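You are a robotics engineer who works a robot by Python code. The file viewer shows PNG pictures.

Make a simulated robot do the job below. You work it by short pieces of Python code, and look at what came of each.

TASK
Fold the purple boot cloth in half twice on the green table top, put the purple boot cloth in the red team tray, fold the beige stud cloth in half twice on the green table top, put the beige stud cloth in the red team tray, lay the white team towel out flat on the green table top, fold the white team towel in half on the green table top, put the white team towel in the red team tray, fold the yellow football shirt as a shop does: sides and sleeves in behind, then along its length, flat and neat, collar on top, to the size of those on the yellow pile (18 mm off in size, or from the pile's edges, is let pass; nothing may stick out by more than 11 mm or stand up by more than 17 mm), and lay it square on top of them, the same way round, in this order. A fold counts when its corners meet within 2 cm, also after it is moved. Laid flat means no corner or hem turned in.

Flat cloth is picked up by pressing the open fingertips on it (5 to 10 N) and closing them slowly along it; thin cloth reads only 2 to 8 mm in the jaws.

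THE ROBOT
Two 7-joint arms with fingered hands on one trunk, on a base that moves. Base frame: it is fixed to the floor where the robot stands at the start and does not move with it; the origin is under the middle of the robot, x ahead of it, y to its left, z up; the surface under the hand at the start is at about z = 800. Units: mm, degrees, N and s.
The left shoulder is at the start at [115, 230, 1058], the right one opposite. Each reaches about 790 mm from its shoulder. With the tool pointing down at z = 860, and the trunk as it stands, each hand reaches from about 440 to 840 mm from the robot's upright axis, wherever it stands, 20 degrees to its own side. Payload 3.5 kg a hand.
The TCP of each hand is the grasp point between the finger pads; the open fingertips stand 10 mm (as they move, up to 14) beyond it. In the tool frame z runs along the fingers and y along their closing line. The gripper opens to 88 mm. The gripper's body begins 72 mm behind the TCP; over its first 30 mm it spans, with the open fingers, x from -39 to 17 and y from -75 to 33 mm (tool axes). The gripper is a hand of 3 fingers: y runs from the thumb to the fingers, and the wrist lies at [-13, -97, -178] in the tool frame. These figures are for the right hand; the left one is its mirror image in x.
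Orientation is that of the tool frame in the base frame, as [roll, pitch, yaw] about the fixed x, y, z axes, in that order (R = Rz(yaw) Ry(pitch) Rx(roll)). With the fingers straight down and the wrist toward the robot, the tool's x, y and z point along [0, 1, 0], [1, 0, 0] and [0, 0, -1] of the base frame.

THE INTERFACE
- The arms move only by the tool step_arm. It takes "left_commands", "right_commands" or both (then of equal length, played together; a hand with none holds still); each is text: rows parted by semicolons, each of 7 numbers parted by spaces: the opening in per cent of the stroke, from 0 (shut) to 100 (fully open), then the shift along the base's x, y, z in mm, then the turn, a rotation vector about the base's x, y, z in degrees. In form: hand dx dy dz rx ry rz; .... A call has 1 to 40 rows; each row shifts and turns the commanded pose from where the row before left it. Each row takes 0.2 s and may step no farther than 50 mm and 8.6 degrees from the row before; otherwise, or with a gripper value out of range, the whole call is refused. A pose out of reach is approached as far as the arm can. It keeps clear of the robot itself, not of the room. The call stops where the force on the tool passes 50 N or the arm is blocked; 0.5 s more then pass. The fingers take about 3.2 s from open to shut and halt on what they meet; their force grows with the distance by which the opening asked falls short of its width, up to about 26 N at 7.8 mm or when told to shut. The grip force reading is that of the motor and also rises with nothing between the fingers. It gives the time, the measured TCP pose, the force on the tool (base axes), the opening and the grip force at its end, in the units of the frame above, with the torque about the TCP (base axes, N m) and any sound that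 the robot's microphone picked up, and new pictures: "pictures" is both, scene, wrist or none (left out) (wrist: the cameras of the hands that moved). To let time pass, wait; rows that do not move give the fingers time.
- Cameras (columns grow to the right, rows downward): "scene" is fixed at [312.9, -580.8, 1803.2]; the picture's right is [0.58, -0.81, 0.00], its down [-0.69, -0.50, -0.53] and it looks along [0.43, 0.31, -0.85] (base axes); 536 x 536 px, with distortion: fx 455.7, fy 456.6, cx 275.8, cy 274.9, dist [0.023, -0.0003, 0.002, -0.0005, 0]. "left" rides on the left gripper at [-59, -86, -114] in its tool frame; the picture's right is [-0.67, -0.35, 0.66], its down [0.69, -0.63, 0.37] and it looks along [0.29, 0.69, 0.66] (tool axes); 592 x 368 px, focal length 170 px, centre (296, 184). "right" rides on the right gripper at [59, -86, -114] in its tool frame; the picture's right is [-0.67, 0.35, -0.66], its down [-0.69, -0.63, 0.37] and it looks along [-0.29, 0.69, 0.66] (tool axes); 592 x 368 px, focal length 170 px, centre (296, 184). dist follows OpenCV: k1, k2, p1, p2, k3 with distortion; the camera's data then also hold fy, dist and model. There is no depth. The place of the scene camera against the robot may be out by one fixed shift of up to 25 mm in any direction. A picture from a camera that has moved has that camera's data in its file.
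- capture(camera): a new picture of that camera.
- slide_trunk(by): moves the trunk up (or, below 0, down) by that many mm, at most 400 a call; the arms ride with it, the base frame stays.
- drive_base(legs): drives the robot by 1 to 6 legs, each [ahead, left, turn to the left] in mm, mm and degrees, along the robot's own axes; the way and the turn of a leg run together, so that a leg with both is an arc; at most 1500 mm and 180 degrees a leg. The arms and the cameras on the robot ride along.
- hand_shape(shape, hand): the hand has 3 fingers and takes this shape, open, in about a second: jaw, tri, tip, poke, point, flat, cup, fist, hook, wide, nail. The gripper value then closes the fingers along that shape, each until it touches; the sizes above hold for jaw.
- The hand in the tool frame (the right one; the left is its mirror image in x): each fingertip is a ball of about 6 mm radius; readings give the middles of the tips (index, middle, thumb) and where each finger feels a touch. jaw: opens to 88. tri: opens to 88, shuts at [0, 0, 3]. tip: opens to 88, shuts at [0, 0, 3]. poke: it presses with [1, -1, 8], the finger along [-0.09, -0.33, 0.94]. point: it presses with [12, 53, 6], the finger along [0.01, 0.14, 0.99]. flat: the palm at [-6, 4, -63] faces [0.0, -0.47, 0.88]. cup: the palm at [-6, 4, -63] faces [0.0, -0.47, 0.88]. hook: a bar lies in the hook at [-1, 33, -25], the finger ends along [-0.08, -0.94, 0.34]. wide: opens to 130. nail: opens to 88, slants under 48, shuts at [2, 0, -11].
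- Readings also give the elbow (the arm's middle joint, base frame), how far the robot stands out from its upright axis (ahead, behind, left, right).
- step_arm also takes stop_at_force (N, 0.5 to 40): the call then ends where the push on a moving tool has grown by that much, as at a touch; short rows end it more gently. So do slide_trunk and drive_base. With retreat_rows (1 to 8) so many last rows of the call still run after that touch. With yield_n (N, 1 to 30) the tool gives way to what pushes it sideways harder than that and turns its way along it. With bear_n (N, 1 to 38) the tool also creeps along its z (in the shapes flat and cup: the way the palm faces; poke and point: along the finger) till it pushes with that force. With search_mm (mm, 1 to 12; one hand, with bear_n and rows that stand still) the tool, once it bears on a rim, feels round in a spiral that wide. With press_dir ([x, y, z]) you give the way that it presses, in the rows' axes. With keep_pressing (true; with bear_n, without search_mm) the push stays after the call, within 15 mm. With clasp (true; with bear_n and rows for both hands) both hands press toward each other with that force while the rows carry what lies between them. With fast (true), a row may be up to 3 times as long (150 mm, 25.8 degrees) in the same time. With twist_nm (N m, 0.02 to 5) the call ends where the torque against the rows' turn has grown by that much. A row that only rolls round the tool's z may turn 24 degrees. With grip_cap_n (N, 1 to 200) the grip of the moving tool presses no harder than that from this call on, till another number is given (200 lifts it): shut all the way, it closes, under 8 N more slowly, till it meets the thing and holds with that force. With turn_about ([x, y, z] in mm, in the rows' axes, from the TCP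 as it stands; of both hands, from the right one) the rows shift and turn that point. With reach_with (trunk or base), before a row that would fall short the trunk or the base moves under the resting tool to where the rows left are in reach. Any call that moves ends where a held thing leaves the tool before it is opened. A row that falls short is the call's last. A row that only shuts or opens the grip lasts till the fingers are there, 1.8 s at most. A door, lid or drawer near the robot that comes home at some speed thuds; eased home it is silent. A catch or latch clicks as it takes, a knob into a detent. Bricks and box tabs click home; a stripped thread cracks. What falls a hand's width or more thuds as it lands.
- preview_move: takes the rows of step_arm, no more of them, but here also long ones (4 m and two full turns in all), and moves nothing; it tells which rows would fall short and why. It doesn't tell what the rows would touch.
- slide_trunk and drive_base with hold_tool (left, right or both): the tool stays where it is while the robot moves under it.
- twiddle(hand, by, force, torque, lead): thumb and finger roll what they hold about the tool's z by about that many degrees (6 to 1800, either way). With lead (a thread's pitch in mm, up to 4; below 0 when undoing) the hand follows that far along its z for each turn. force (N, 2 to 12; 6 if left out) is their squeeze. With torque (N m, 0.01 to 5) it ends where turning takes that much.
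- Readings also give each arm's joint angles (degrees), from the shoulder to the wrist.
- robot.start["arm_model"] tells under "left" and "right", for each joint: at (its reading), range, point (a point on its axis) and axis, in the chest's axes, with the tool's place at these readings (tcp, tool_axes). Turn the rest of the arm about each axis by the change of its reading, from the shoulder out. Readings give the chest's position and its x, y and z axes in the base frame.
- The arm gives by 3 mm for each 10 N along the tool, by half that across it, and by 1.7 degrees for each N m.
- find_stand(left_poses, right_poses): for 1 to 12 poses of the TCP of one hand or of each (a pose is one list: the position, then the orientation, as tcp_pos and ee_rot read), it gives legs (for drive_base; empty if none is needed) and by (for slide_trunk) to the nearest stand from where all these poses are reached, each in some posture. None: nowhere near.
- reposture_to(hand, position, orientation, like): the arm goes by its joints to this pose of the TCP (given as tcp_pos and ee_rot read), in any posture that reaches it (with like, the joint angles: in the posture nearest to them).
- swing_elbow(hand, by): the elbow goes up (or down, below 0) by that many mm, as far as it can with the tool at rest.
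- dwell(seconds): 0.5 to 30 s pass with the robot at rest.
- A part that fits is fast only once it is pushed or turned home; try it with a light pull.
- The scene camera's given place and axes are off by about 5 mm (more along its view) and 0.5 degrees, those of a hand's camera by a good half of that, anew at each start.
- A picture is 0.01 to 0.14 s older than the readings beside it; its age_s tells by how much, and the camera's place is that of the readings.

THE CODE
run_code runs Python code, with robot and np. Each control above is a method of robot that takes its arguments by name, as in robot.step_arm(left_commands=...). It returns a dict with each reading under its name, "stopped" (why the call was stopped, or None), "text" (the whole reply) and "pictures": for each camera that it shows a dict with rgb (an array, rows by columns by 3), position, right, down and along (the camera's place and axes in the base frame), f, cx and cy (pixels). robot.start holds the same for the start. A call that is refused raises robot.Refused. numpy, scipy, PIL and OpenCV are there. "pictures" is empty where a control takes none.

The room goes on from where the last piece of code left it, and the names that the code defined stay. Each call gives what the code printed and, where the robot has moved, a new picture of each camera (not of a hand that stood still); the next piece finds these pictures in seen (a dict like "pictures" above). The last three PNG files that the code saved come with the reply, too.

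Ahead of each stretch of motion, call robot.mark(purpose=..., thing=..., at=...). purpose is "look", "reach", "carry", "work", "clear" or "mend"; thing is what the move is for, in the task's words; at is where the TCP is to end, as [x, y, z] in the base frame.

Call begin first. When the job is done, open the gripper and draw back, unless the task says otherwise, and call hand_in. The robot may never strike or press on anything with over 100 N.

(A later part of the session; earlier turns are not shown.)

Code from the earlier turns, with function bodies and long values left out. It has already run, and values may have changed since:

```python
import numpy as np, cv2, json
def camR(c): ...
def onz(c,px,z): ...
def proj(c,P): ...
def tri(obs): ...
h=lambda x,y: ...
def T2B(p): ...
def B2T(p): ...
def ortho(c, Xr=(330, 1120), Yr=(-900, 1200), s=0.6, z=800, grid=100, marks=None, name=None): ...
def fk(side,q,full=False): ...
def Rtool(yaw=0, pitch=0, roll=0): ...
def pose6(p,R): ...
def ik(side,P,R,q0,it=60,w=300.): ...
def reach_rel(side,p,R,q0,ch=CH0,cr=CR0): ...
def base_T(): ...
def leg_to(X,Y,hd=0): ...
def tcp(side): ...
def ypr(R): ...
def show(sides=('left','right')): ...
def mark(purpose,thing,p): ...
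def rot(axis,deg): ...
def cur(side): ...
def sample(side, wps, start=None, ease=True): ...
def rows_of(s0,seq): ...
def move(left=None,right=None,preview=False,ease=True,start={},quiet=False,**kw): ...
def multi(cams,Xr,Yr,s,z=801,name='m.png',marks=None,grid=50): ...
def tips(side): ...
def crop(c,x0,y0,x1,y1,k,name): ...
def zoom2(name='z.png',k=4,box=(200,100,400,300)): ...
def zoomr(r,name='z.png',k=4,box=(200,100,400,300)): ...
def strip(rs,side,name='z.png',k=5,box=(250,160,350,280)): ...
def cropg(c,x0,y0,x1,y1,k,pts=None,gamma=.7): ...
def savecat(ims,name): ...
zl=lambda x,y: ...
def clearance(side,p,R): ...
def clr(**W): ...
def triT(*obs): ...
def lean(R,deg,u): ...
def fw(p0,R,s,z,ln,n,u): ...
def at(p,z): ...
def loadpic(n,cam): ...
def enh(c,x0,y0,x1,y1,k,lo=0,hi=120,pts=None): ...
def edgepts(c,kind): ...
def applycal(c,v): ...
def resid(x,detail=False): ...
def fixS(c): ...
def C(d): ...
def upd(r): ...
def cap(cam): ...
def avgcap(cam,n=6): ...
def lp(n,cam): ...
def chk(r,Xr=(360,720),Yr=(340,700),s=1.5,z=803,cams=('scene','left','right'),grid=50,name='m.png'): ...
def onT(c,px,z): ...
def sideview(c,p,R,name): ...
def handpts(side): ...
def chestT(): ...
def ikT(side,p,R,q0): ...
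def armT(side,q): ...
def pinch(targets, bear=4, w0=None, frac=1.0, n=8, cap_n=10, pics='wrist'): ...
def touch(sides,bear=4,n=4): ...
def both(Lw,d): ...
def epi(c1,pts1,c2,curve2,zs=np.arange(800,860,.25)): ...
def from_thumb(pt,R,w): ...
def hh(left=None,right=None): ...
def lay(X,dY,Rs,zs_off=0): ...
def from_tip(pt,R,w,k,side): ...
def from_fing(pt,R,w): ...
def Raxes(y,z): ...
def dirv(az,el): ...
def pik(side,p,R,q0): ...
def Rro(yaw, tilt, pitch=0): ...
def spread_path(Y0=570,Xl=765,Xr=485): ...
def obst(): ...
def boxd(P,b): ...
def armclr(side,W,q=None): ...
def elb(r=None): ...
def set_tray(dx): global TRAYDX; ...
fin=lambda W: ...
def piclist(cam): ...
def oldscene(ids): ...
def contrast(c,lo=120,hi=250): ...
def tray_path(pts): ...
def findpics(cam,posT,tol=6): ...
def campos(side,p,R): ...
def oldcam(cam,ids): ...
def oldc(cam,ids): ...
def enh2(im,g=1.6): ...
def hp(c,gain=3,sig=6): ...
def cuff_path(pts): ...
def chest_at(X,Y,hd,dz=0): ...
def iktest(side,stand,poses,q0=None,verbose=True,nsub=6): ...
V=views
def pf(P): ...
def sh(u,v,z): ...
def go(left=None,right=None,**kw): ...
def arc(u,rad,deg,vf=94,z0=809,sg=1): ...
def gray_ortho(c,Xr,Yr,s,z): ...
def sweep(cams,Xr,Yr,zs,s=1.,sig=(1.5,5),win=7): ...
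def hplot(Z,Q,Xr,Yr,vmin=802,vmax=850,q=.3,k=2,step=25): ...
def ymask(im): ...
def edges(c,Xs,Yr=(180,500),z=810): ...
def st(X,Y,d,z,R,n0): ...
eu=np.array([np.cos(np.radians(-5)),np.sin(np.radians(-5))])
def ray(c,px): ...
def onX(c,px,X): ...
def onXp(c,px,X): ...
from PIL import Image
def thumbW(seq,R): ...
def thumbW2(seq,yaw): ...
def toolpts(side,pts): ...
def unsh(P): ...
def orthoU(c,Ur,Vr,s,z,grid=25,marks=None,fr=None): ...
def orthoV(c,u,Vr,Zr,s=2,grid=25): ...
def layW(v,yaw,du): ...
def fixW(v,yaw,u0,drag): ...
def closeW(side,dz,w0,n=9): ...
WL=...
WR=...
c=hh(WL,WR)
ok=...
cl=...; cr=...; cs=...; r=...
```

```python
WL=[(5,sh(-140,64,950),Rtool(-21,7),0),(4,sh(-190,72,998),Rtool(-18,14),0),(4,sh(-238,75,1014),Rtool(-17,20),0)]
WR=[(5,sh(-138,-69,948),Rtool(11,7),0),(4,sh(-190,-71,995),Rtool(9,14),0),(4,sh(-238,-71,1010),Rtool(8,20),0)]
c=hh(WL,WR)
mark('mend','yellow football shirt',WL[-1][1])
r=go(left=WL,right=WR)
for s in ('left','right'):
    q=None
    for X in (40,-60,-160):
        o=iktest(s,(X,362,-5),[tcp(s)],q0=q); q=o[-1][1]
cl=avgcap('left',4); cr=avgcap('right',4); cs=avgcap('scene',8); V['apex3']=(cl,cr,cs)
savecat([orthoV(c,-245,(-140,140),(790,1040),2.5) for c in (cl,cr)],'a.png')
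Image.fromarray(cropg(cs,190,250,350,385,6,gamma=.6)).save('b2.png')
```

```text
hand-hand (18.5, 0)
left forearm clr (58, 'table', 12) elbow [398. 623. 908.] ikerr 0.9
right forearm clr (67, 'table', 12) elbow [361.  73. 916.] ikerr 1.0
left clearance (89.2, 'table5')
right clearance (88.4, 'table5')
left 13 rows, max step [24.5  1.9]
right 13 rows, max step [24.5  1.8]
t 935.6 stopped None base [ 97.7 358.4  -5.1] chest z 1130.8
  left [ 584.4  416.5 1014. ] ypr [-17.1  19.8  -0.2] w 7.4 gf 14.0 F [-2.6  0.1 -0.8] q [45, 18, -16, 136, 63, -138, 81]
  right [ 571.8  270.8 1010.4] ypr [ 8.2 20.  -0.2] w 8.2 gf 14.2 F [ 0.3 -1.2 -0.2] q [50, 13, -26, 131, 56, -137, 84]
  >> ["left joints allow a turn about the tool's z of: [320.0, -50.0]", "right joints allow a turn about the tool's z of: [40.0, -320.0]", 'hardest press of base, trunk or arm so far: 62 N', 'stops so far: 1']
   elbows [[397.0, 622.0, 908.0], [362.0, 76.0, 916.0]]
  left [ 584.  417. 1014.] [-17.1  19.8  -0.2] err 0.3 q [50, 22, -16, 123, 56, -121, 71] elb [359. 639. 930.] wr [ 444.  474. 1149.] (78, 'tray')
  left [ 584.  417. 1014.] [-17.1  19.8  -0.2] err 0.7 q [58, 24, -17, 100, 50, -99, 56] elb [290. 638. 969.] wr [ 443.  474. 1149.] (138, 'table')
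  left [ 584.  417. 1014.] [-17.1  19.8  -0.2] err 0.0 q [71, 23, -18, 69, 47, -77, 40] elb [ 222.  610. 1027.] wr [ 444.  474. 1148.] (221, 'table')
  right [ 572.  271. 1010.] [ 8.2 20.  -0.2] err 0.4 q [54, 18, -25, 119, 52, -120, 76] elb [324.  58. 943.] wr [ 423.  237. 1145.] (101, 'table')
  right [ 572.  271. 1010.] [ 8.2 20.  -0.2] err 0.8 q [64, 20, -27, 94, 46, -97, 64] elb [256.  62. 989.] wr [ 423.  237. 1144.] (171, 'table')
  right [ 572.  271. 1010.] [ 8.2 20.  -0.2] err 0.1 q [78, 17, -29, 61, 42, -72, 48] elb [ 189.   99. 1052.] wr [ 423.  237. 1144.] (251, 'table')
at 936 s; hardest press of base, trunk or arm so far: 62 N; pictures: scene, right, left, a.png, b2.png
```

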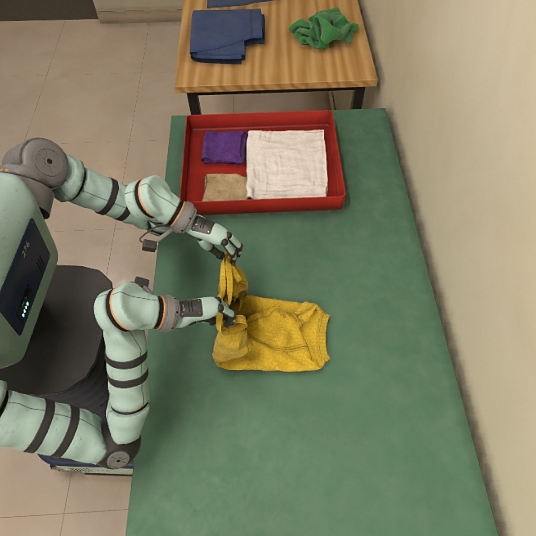

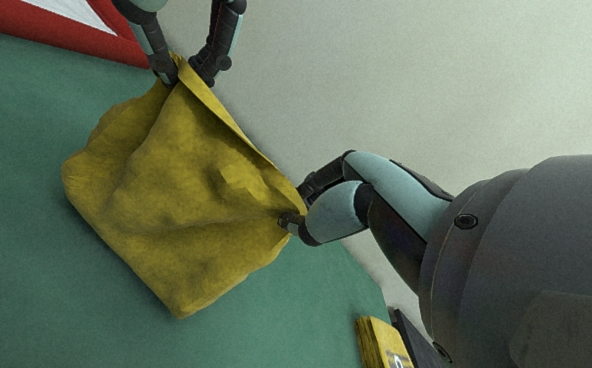

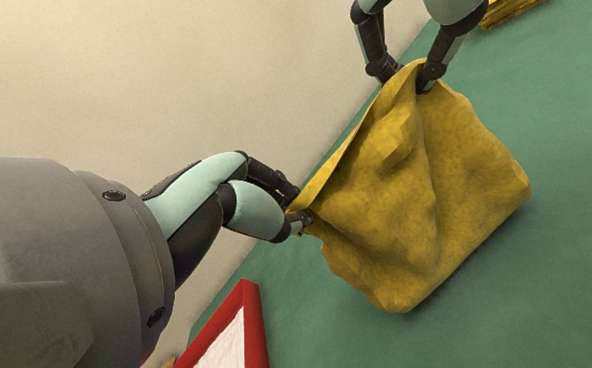

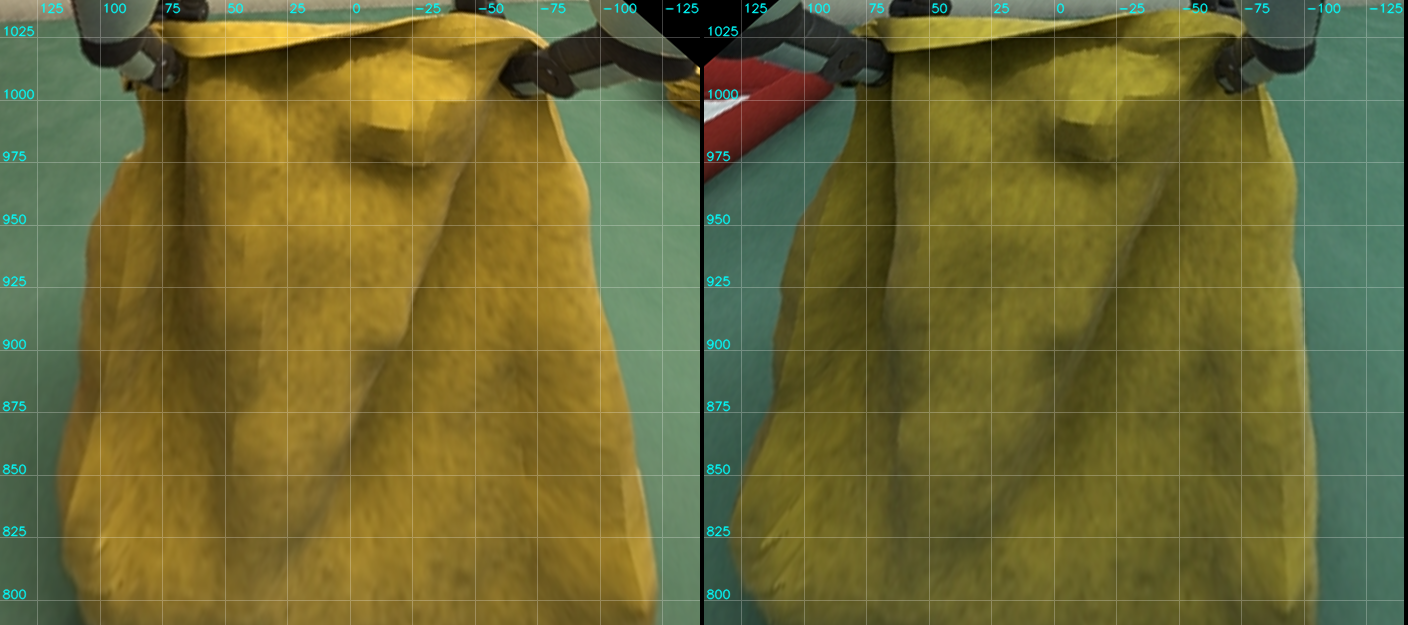

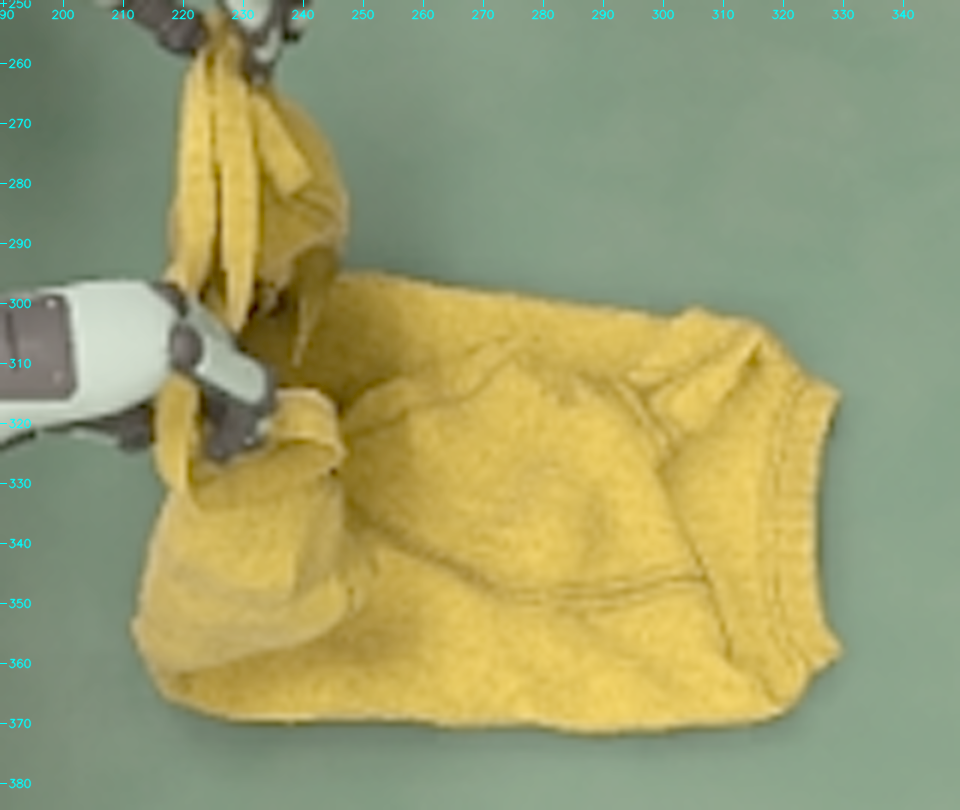

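```python
r=robot.drive_base(legs=[leg_to(-150,375,-5)],hold_tool='both'); upd(r); show(); elb(r)
print(unsh(tcp('left')[0]),unsh(tcp('right')[0]))
WL=[(4,sh(-315,76,992),Rtool(-17,27),0),(4,sh(-395,77,928),Rtool(-16,35),0),(4,sh(-440,77,865),Rtool(-16,42),0),(4,sh(-460,77,824),Rtool(-16,45),0)]
WR=[(4,sh(-314,-72,989),Rtool(8,27),0),(4,sh(-392,-73,926),Rtool(8,35),0),(4,sh(-436,-73,864),Rtool(8,42),0),(4,sh(-456,-73,824),Rtool(8,45),0)]
c=hh(WL,WR)
mark('mend','yellow football shirt',WL[-1][1])
r=go(left=WL,right=WR)
cl=avgcap('left',4); cr=avgcap('right',4); cs=avgcap('scene',12); V['unf']=(cl,cr,cs)
Image.fromarray(orthoU(cs,(-520,20),(-140,140),2,812)).save('a.png')
savecat([cropg(cl,260,50,480,280,3),cropg(cr,100,40,330,280,3)],'b2.png')
```

```text
t 941.7 stopped None base [-148.6  375.4   -5.1] chest z 1131.2
  left [ 586.   415.  1013.6] ypr [-17.1  20.1  -0.2] w 7.4 gf 13.9 F [ 0.1 -1.5  0.8] q [70, 22, -18, 73, 45, -80, 43]
  right [ 573.3  269.2 1009.6] ypr [ 8.2 19.9 -0.1] w 8.2 gf 13.9 F [-0.1  0.6  1.1] q [75, 19, -27, 67, 43, -76, 49]
   elbows [[230.0, 620.0, 1020.0], [193.0, 96.0, 1039.0]]
(-236.3, 74.2) (-236.3, -72.1)
hand-hand (37.0, 0)
left forearm clr (158, 'table', 15) elbow [-20. 705. 841.] ikerr 0.5
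right forearm clr (173, 'table', 13) elbow [-21.  30. 853.] ikerr 0.8
left clearance (51.0, 'table4')
right clearance (55.1, 'table5')
left 16 rows, max step [27.5  2. ]
right 16 rows, max step [27.  2.]
t 946.2 stopped None base [-148.5  375.4   -5.1] chest z 1131.0
  left [363.4 438.  824.1] ypr [-16.   45.1   0.1] w 7.4 gf 14.4 F [-0.   0.6  1.8] q [10, 22, -32, 116, -25, -43, 65]
  right [353.3 287.1 824.8] ypr [ 8.  45.2 -0.1] w 8.2 gf 14.2 F [-0.8 -0.7  1.5] q [22, 23, -46, 112, -28, -56, 82]
  >> ["left joints allow a turn about the tool's z of: [140.0, -40.0]", "right joints allow a turn about the tool's z of: [40.0, -180.0]", 'hardest press of base, trunk or arm so far: 62 N', 'stops so far: 1']
   elbows [[-25.0, 702.0, 841.0], [-23.0, 30.0, 852.0]]
at 946 s; hardest press of base, trunk or arm so far: 62 N; pictures: scene, right, left, a.png, b2.png
```

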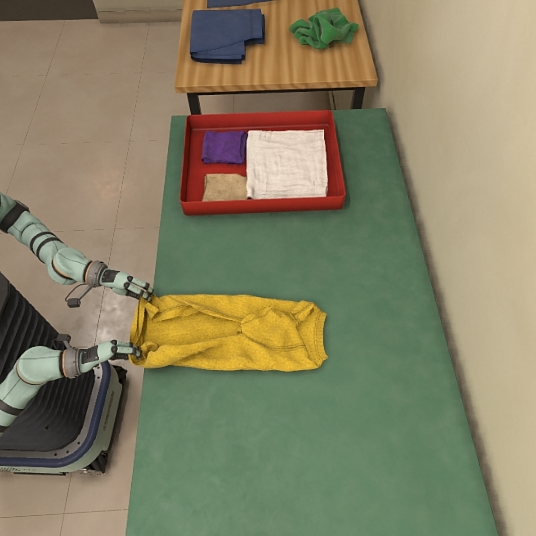

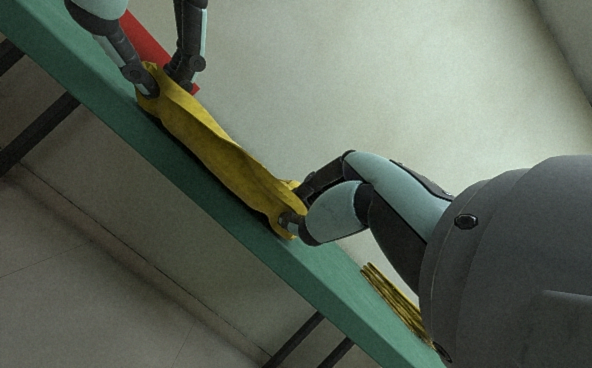

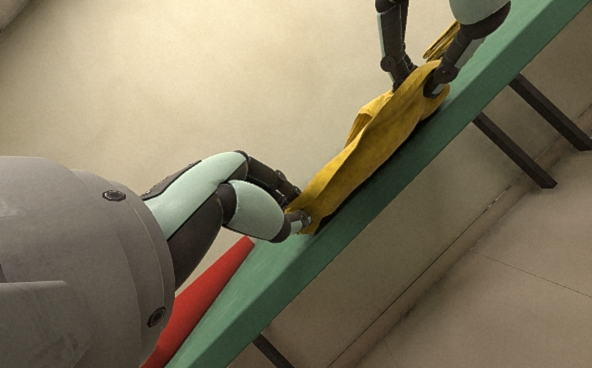

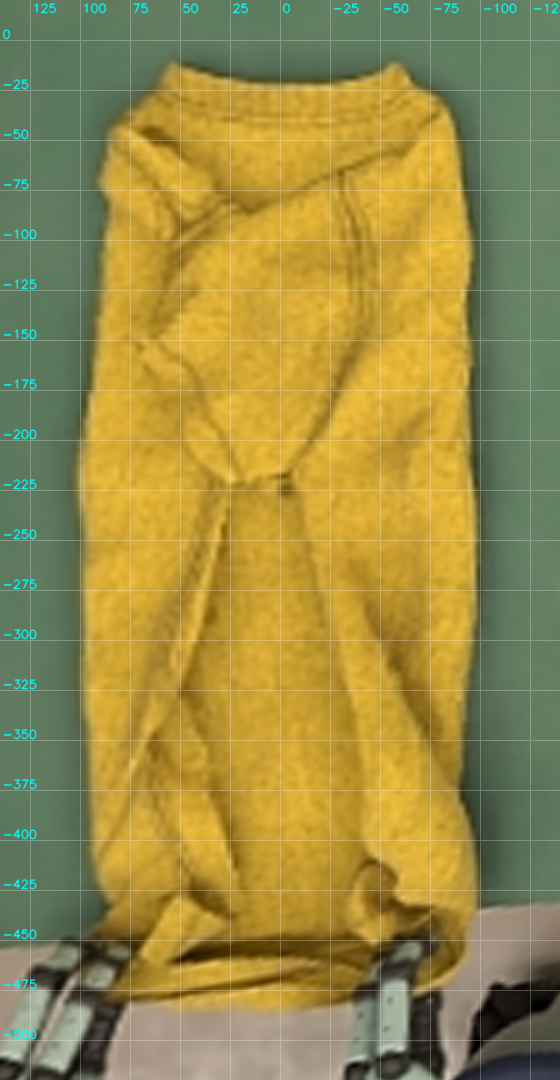

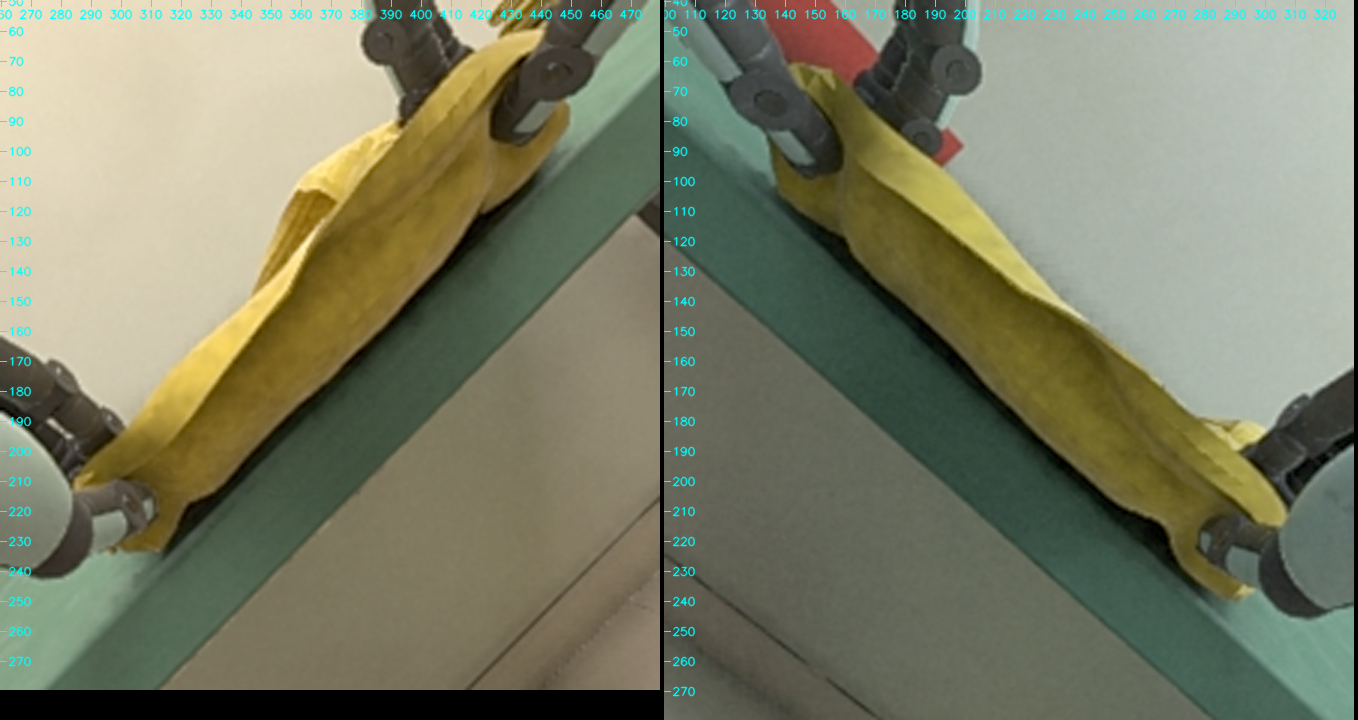

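```python
def relW(side,yaw,top,Rtop):
    p,R=tcp(side); th=p+R@np.array([0,-9.7,2.8]); b=-np.r_[eu,0]
    return [(3,from_thumb(th+[0,0,-1],R,22),R,(7,22)),(5,from_thumb(th+45*b+[0,0,-6],R,30),R,(22,30)),(4,from_thumb(th+62*b+[0,0,45],Rtool(yaw,38),30),Rtool(yaw,38),30),(7,top,Rtop,30)]
WL=relW('left',-17,sh(-335,85,935),Rtool(-19,14)); WR=relW('right',8,sh(-335,-75,935),Rtool(9,14))
hh(WL,WR)
mark('mend','yellow football shirt',WL[-1][1])
r=go(left=WL,right=WR)
cl=avgcap('left',6); cr=avgcap('right',6); cs=avgcap('scene',12); V['unf2']=(cl,cr,cs)
savecat([orthoU(c,(-520,-120),(-130,130),2.2,812) for c in (cs,cl,cr)],'a.png')
Z,Q=sweep([cl,cr],(330,680),(230,470),np.arange(795,850,1.),s=2,sig=(1.2,5),win=8)
Image.fromarray(hplot(Z,Q,(330,680),(230,470),vmax=845,k=3,step=15)).save('b2.png')
```

```text
hand-hand (42.8, 7)
left forearm clr (155, 'table', 2) elbow [173. 645. 934.] ikerr 0.3
right forearm clr (171, 'table', 2) elbow [138.  94. 944.] ikerr 0.3
left clearance (49.0, 'table4')
right clearance (57.0, 'table5')
left 19 rows, max step [39.2  3.4]
right 19 rows, max step [38.4  3.4]
t 950.9 stopped None base [-148.5  375.4   -5.1] chest z 1131.5
  left [488.9 433.9 935.6] ypr [-19.   14.   -0.2] w 28.9 gf 0.2 F [ 0.  -0.3  0.6] q [50, 21, -16, 98, 47, -95, 49]
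  right [475.1 275.  934.9] ypr [ 9.2 14.  -0.1] w 30.4 gf 0.1 F [-0.3 -1.5  0.4] q [56, 14, -22, 92, 41, -95, 54]
  >> ["left joints allow a turn about the tool's z of: [120.0, -100.0]", "right joints allow a turn about the tool's z of: [70.0, -110.0]", 'hardest press of base, trunk or arm so far: 62 N', 'stops so far: 1']
   elbows [[173.0, 646.0, 934.0], [138.0, 92.0, 943.0]]
at 951 s; hardest press of base, trunk or arm so far: 62 N; pictures: scene, right, left, a.png, b2.png
```

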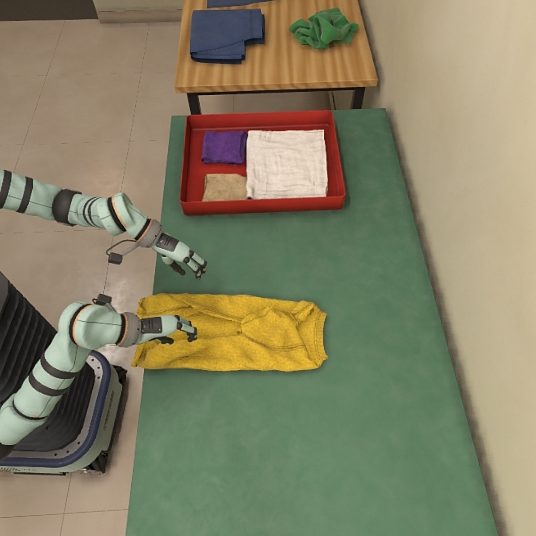

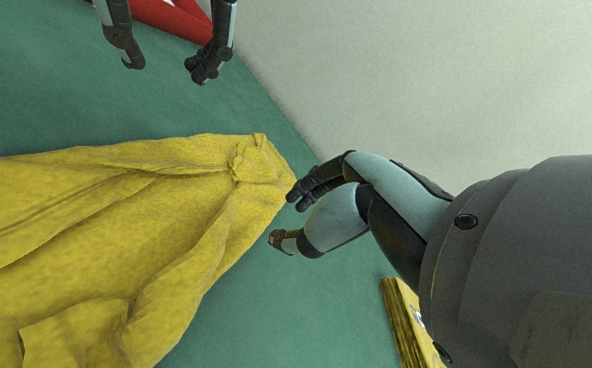

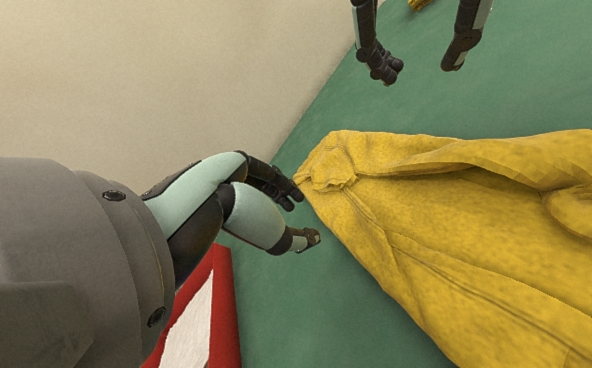

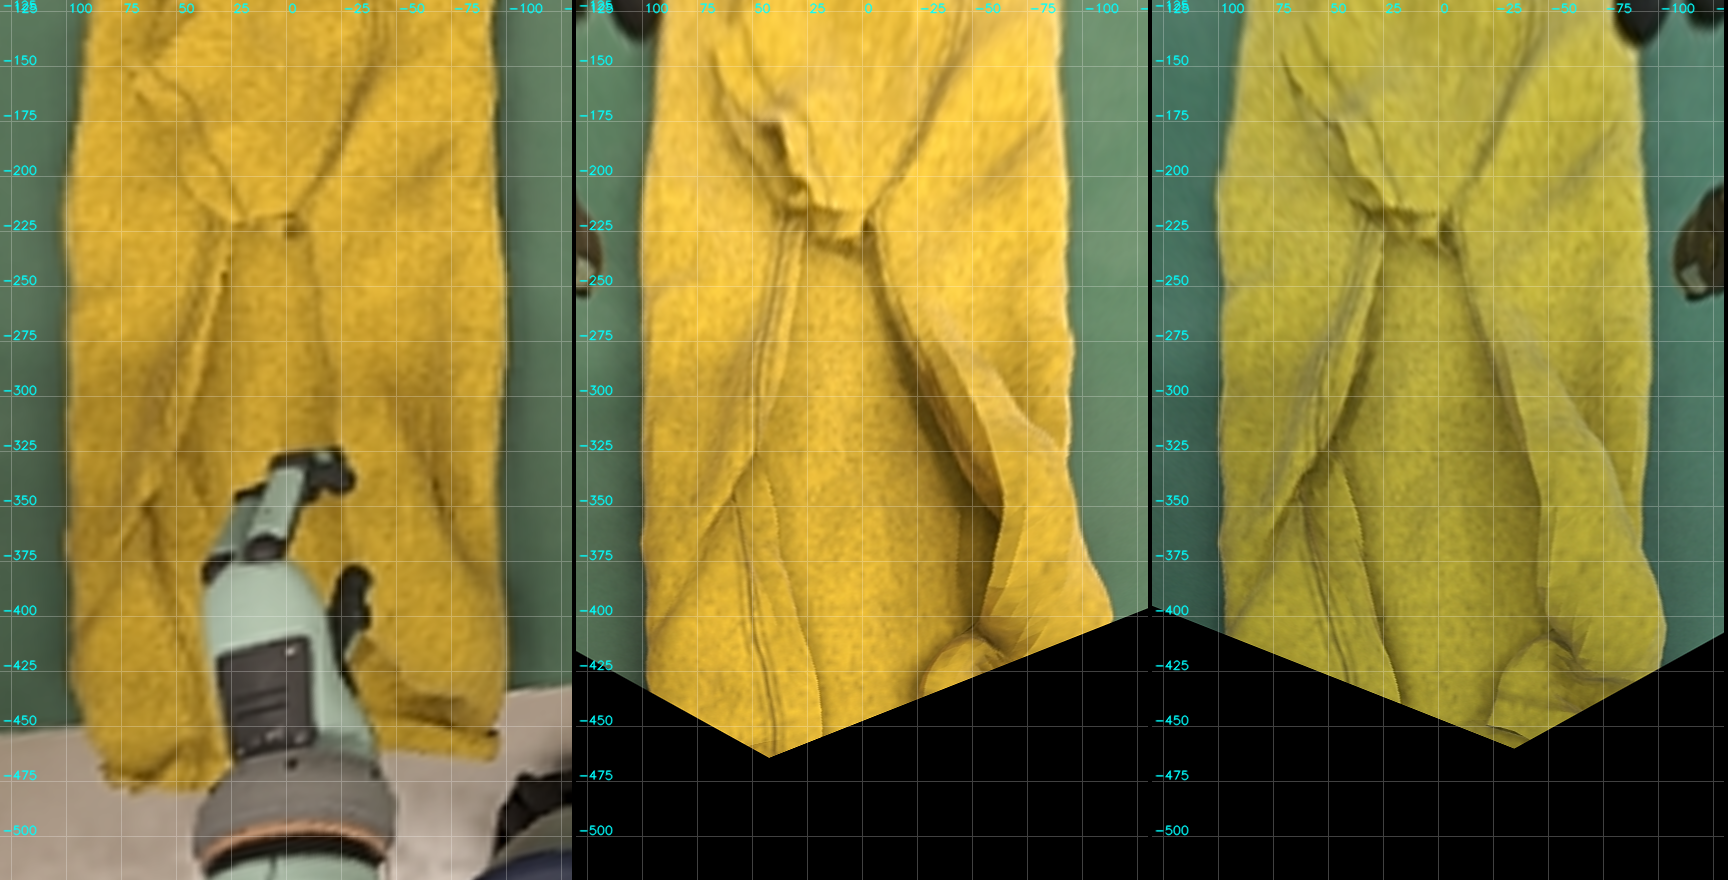

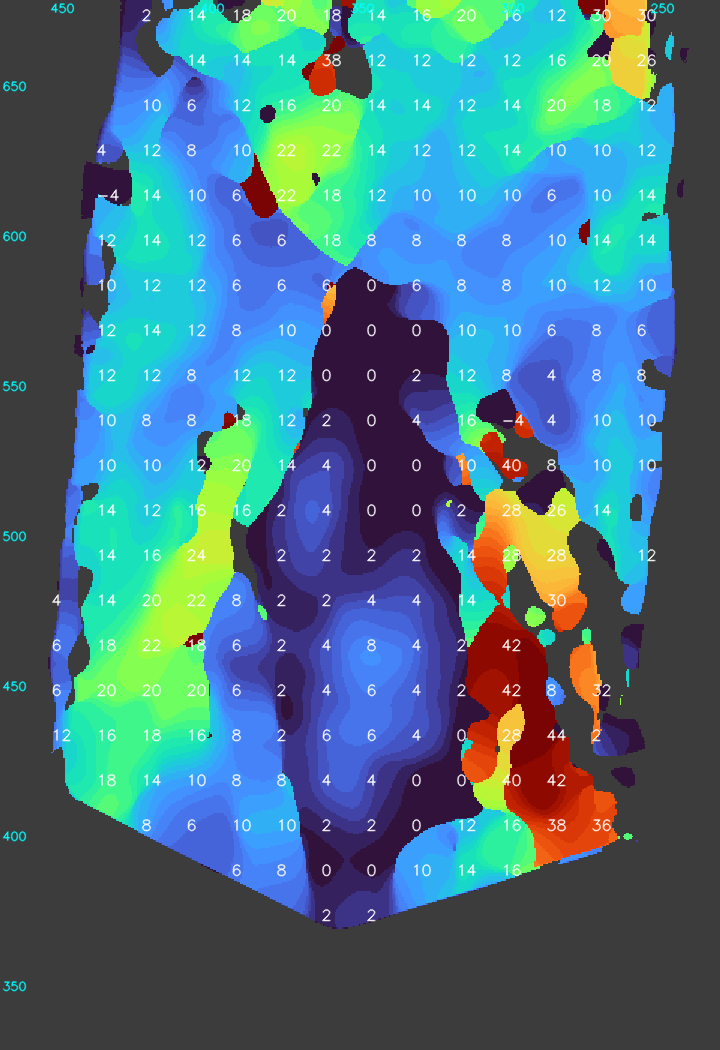

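```python
Image.fromarray(cropg(cr,0,120,310,368,5)).save('a.png')
Image.fromarray(cropg(cl,290,120,592,368,5)).save('b2.png')
savecat([cropg(V['unf'][2],120,280,220,380,8,gamma=.6),cropg(cs,120,280,220,380,8,gamma=.6)],'c2.png')
```

```text
at 951 s; hardest press of base, trunk or arm so far: 62 N; pictures: a.png, b2.png, c2.png
```

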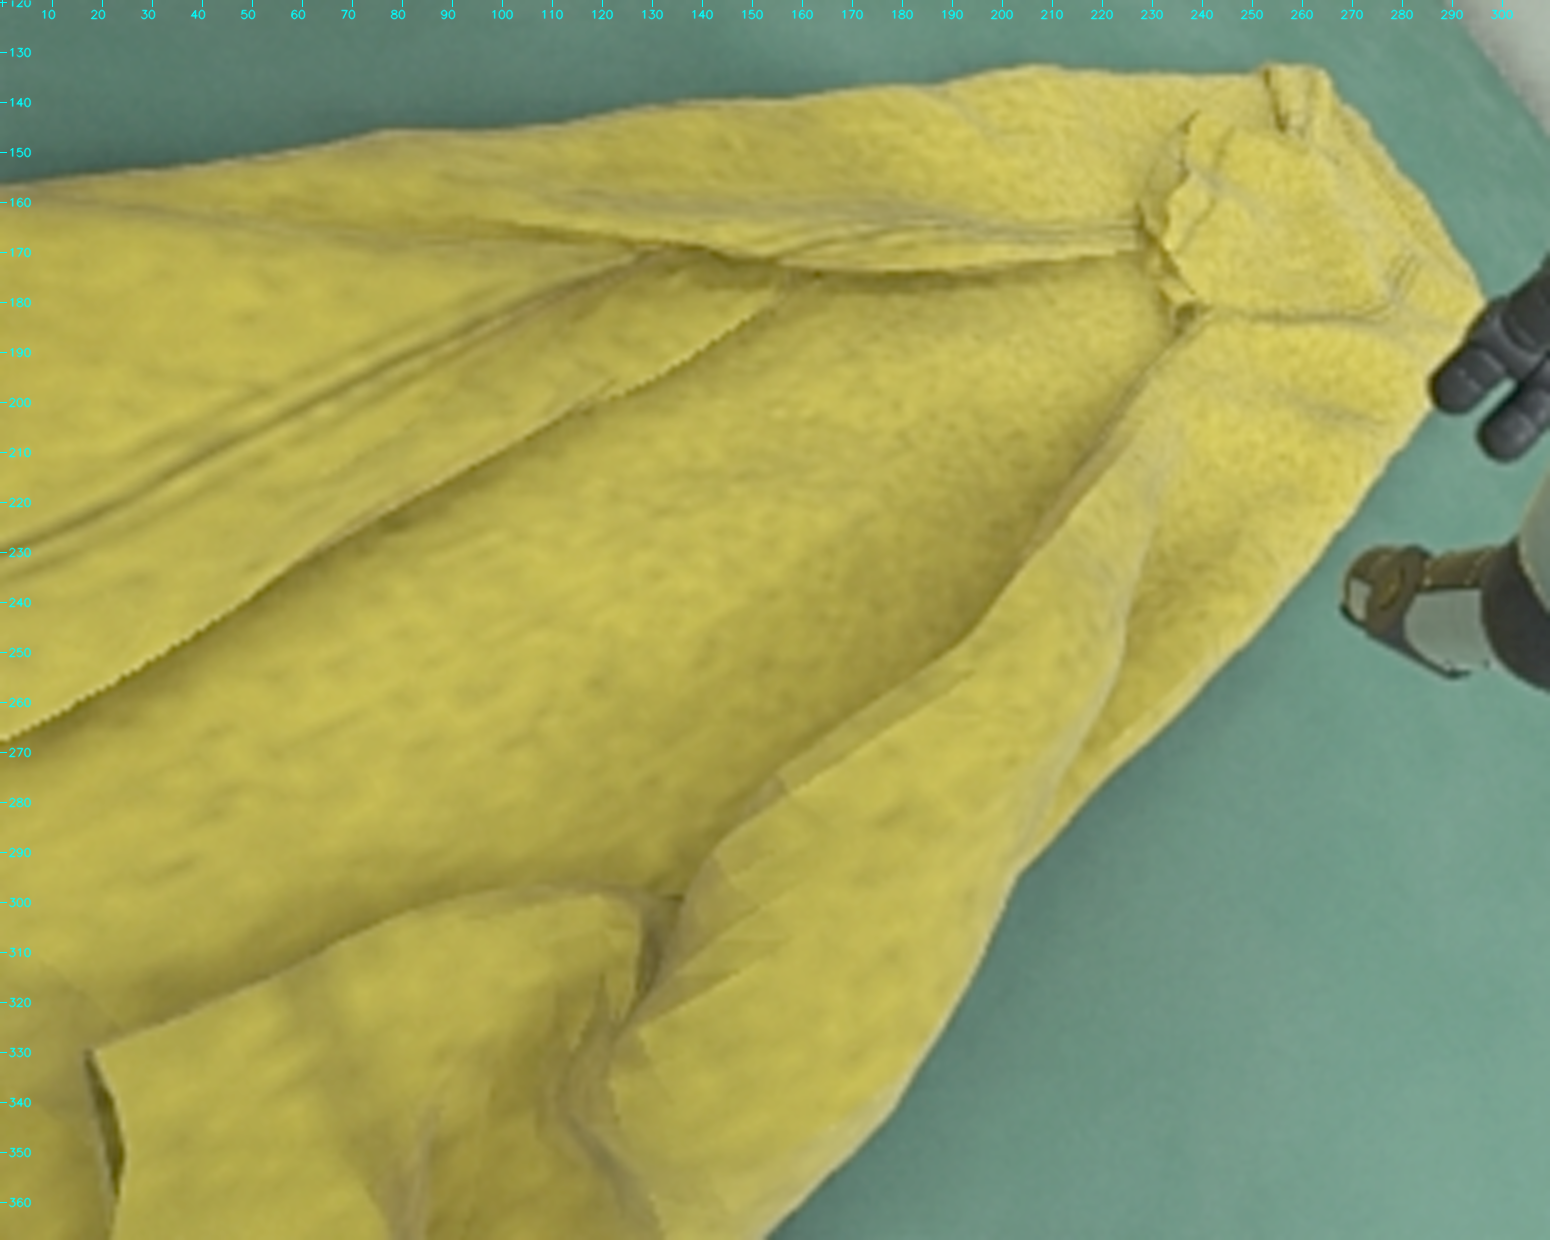

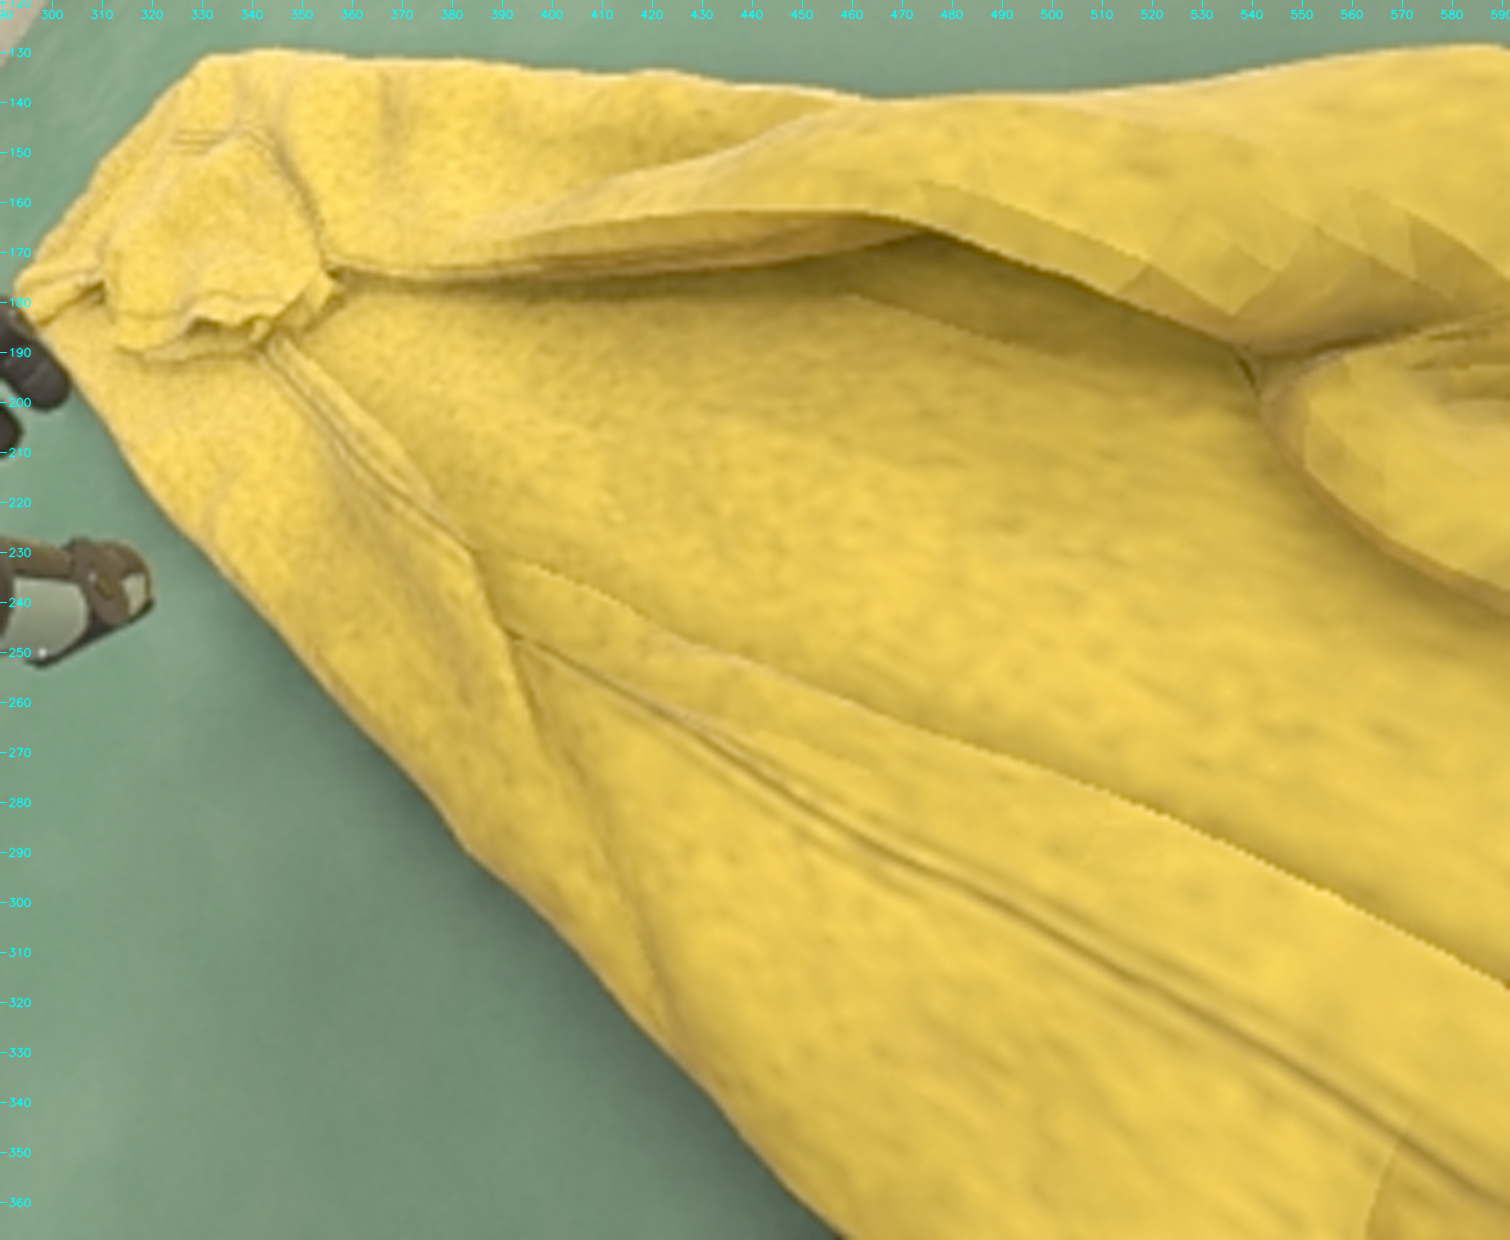

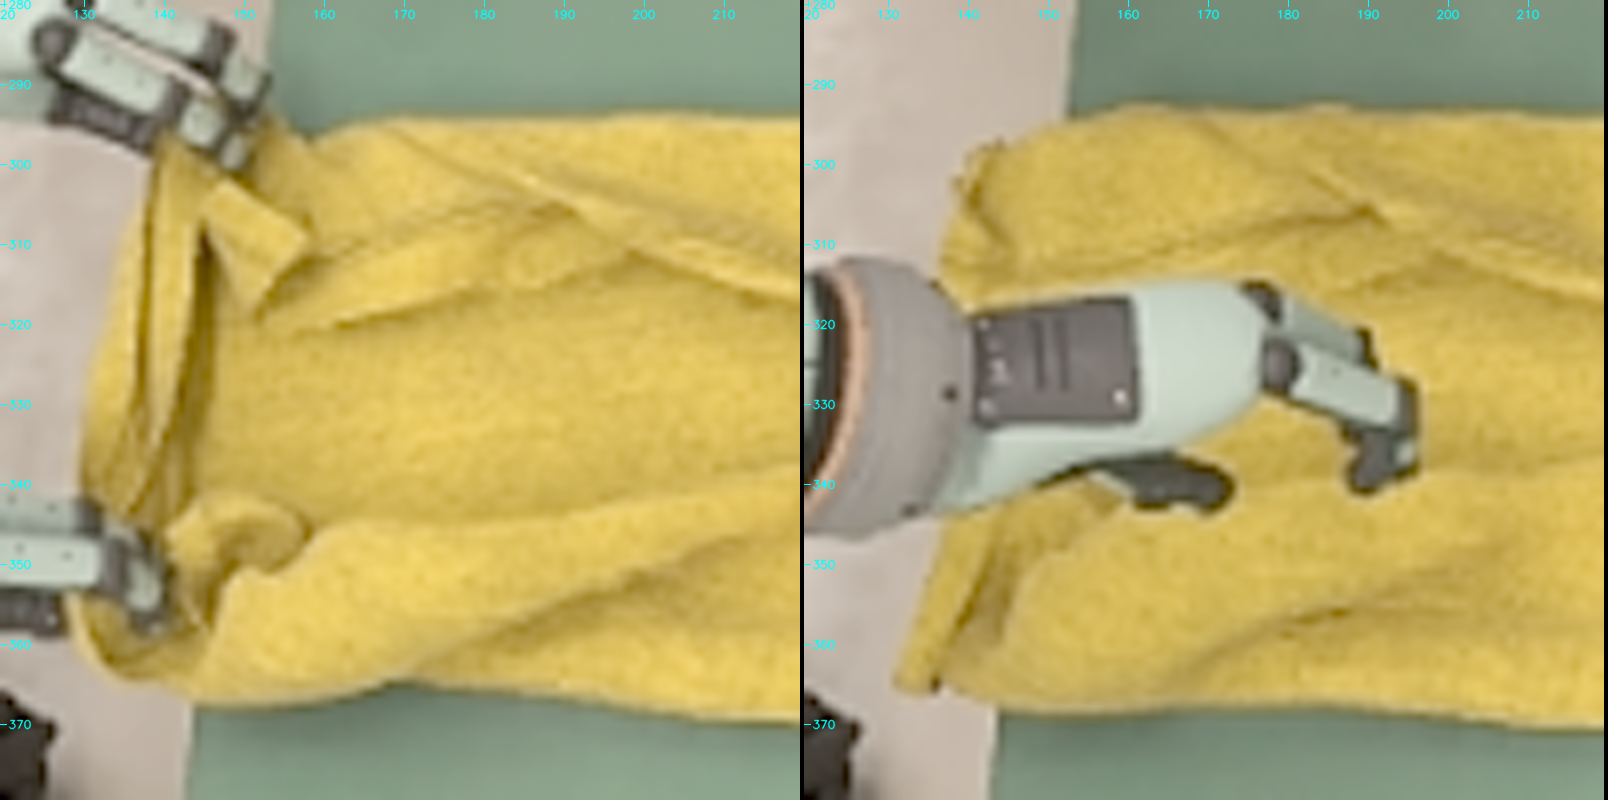

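```python
RRa=Rtool(80,-1); RLa=Rtool(-80,0)
WR=[(7,sh(-400,-55,905),Rtool(52,6),(30,38)),(5,sh(-436,-32,862),RRa,38)]
WL=[(7,sh(-390,110,925),Rtool(-55,7),(30,40)),(5,sh(-425,120,900),RLa,40)]
hh(WL,WR)
mark('mend','yellow football shirt',WR[-1][1])
r=go(left=WL,right=WR)
cl=avgcap('left',6); cr=avgcap('right',6); cs=avgcap('scene',8); V['rf0']=(cl,cr,cs)
Image.fromarray(cr['rgb']).resize((1480,920),Image.LANCZOS).save('a.png')
Image.fromarray(cl['rgb']).resize((1480,920),Image.LANCZOS).save('b2.png')
savecat([orthoU(c,(-520,-320),(-120,120),2.5,812) for c in (cl,cr)],'c2.png')
```

```text
hand-hand (68.3, 11)
left forearm clr (178, 'table', 0) elbow [175. 714. 961.] ikerr 0.9
right forearm clr (176, 'table', 11) elbow [147.  78. 957.] ikerr 0.9
left clearance (114.0, 'table5')
right clearance (75.4, 'table5')
left 12 rows, max step [11.7  5.2]
right 12 rows, max step [15.9  6.2]
t 954.5 stopped None base [-148.5  375.4   -5.1] chest z 1131.5
  left [402.7 477.3 899.5] ypr [-80.1   0.    0.2] w 38.6 gf 0.0 F [-0.3 -0.3  3. ] q [50, 36, -17, 92, 107, -107, -3]
  right [378.3 325.9 861.6] ypr [79.7 -0.9  0. ] w 37.8 gf 0.0 F [ 0.7 -0.8  2.8] q [58, 19, -29, 81, 95, -101, -6]
  >> ["left joints allow a turn about the tool's z of: [80.0, -110.0]", "right joints allow a turn about the tool's z of: [120.0, -70.0]", 'hardest press of base, trunk or arm so far: 62 N', 'stops so far: 1']
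   elbows [[174.0, 718.0, 965.0], [146.0, 74.0, 957.0]]
at 955 s; hardest press of base, trunk or arm so far: 62 N; pictures: scene, right, left, a.png, b2.png, c2.png
```

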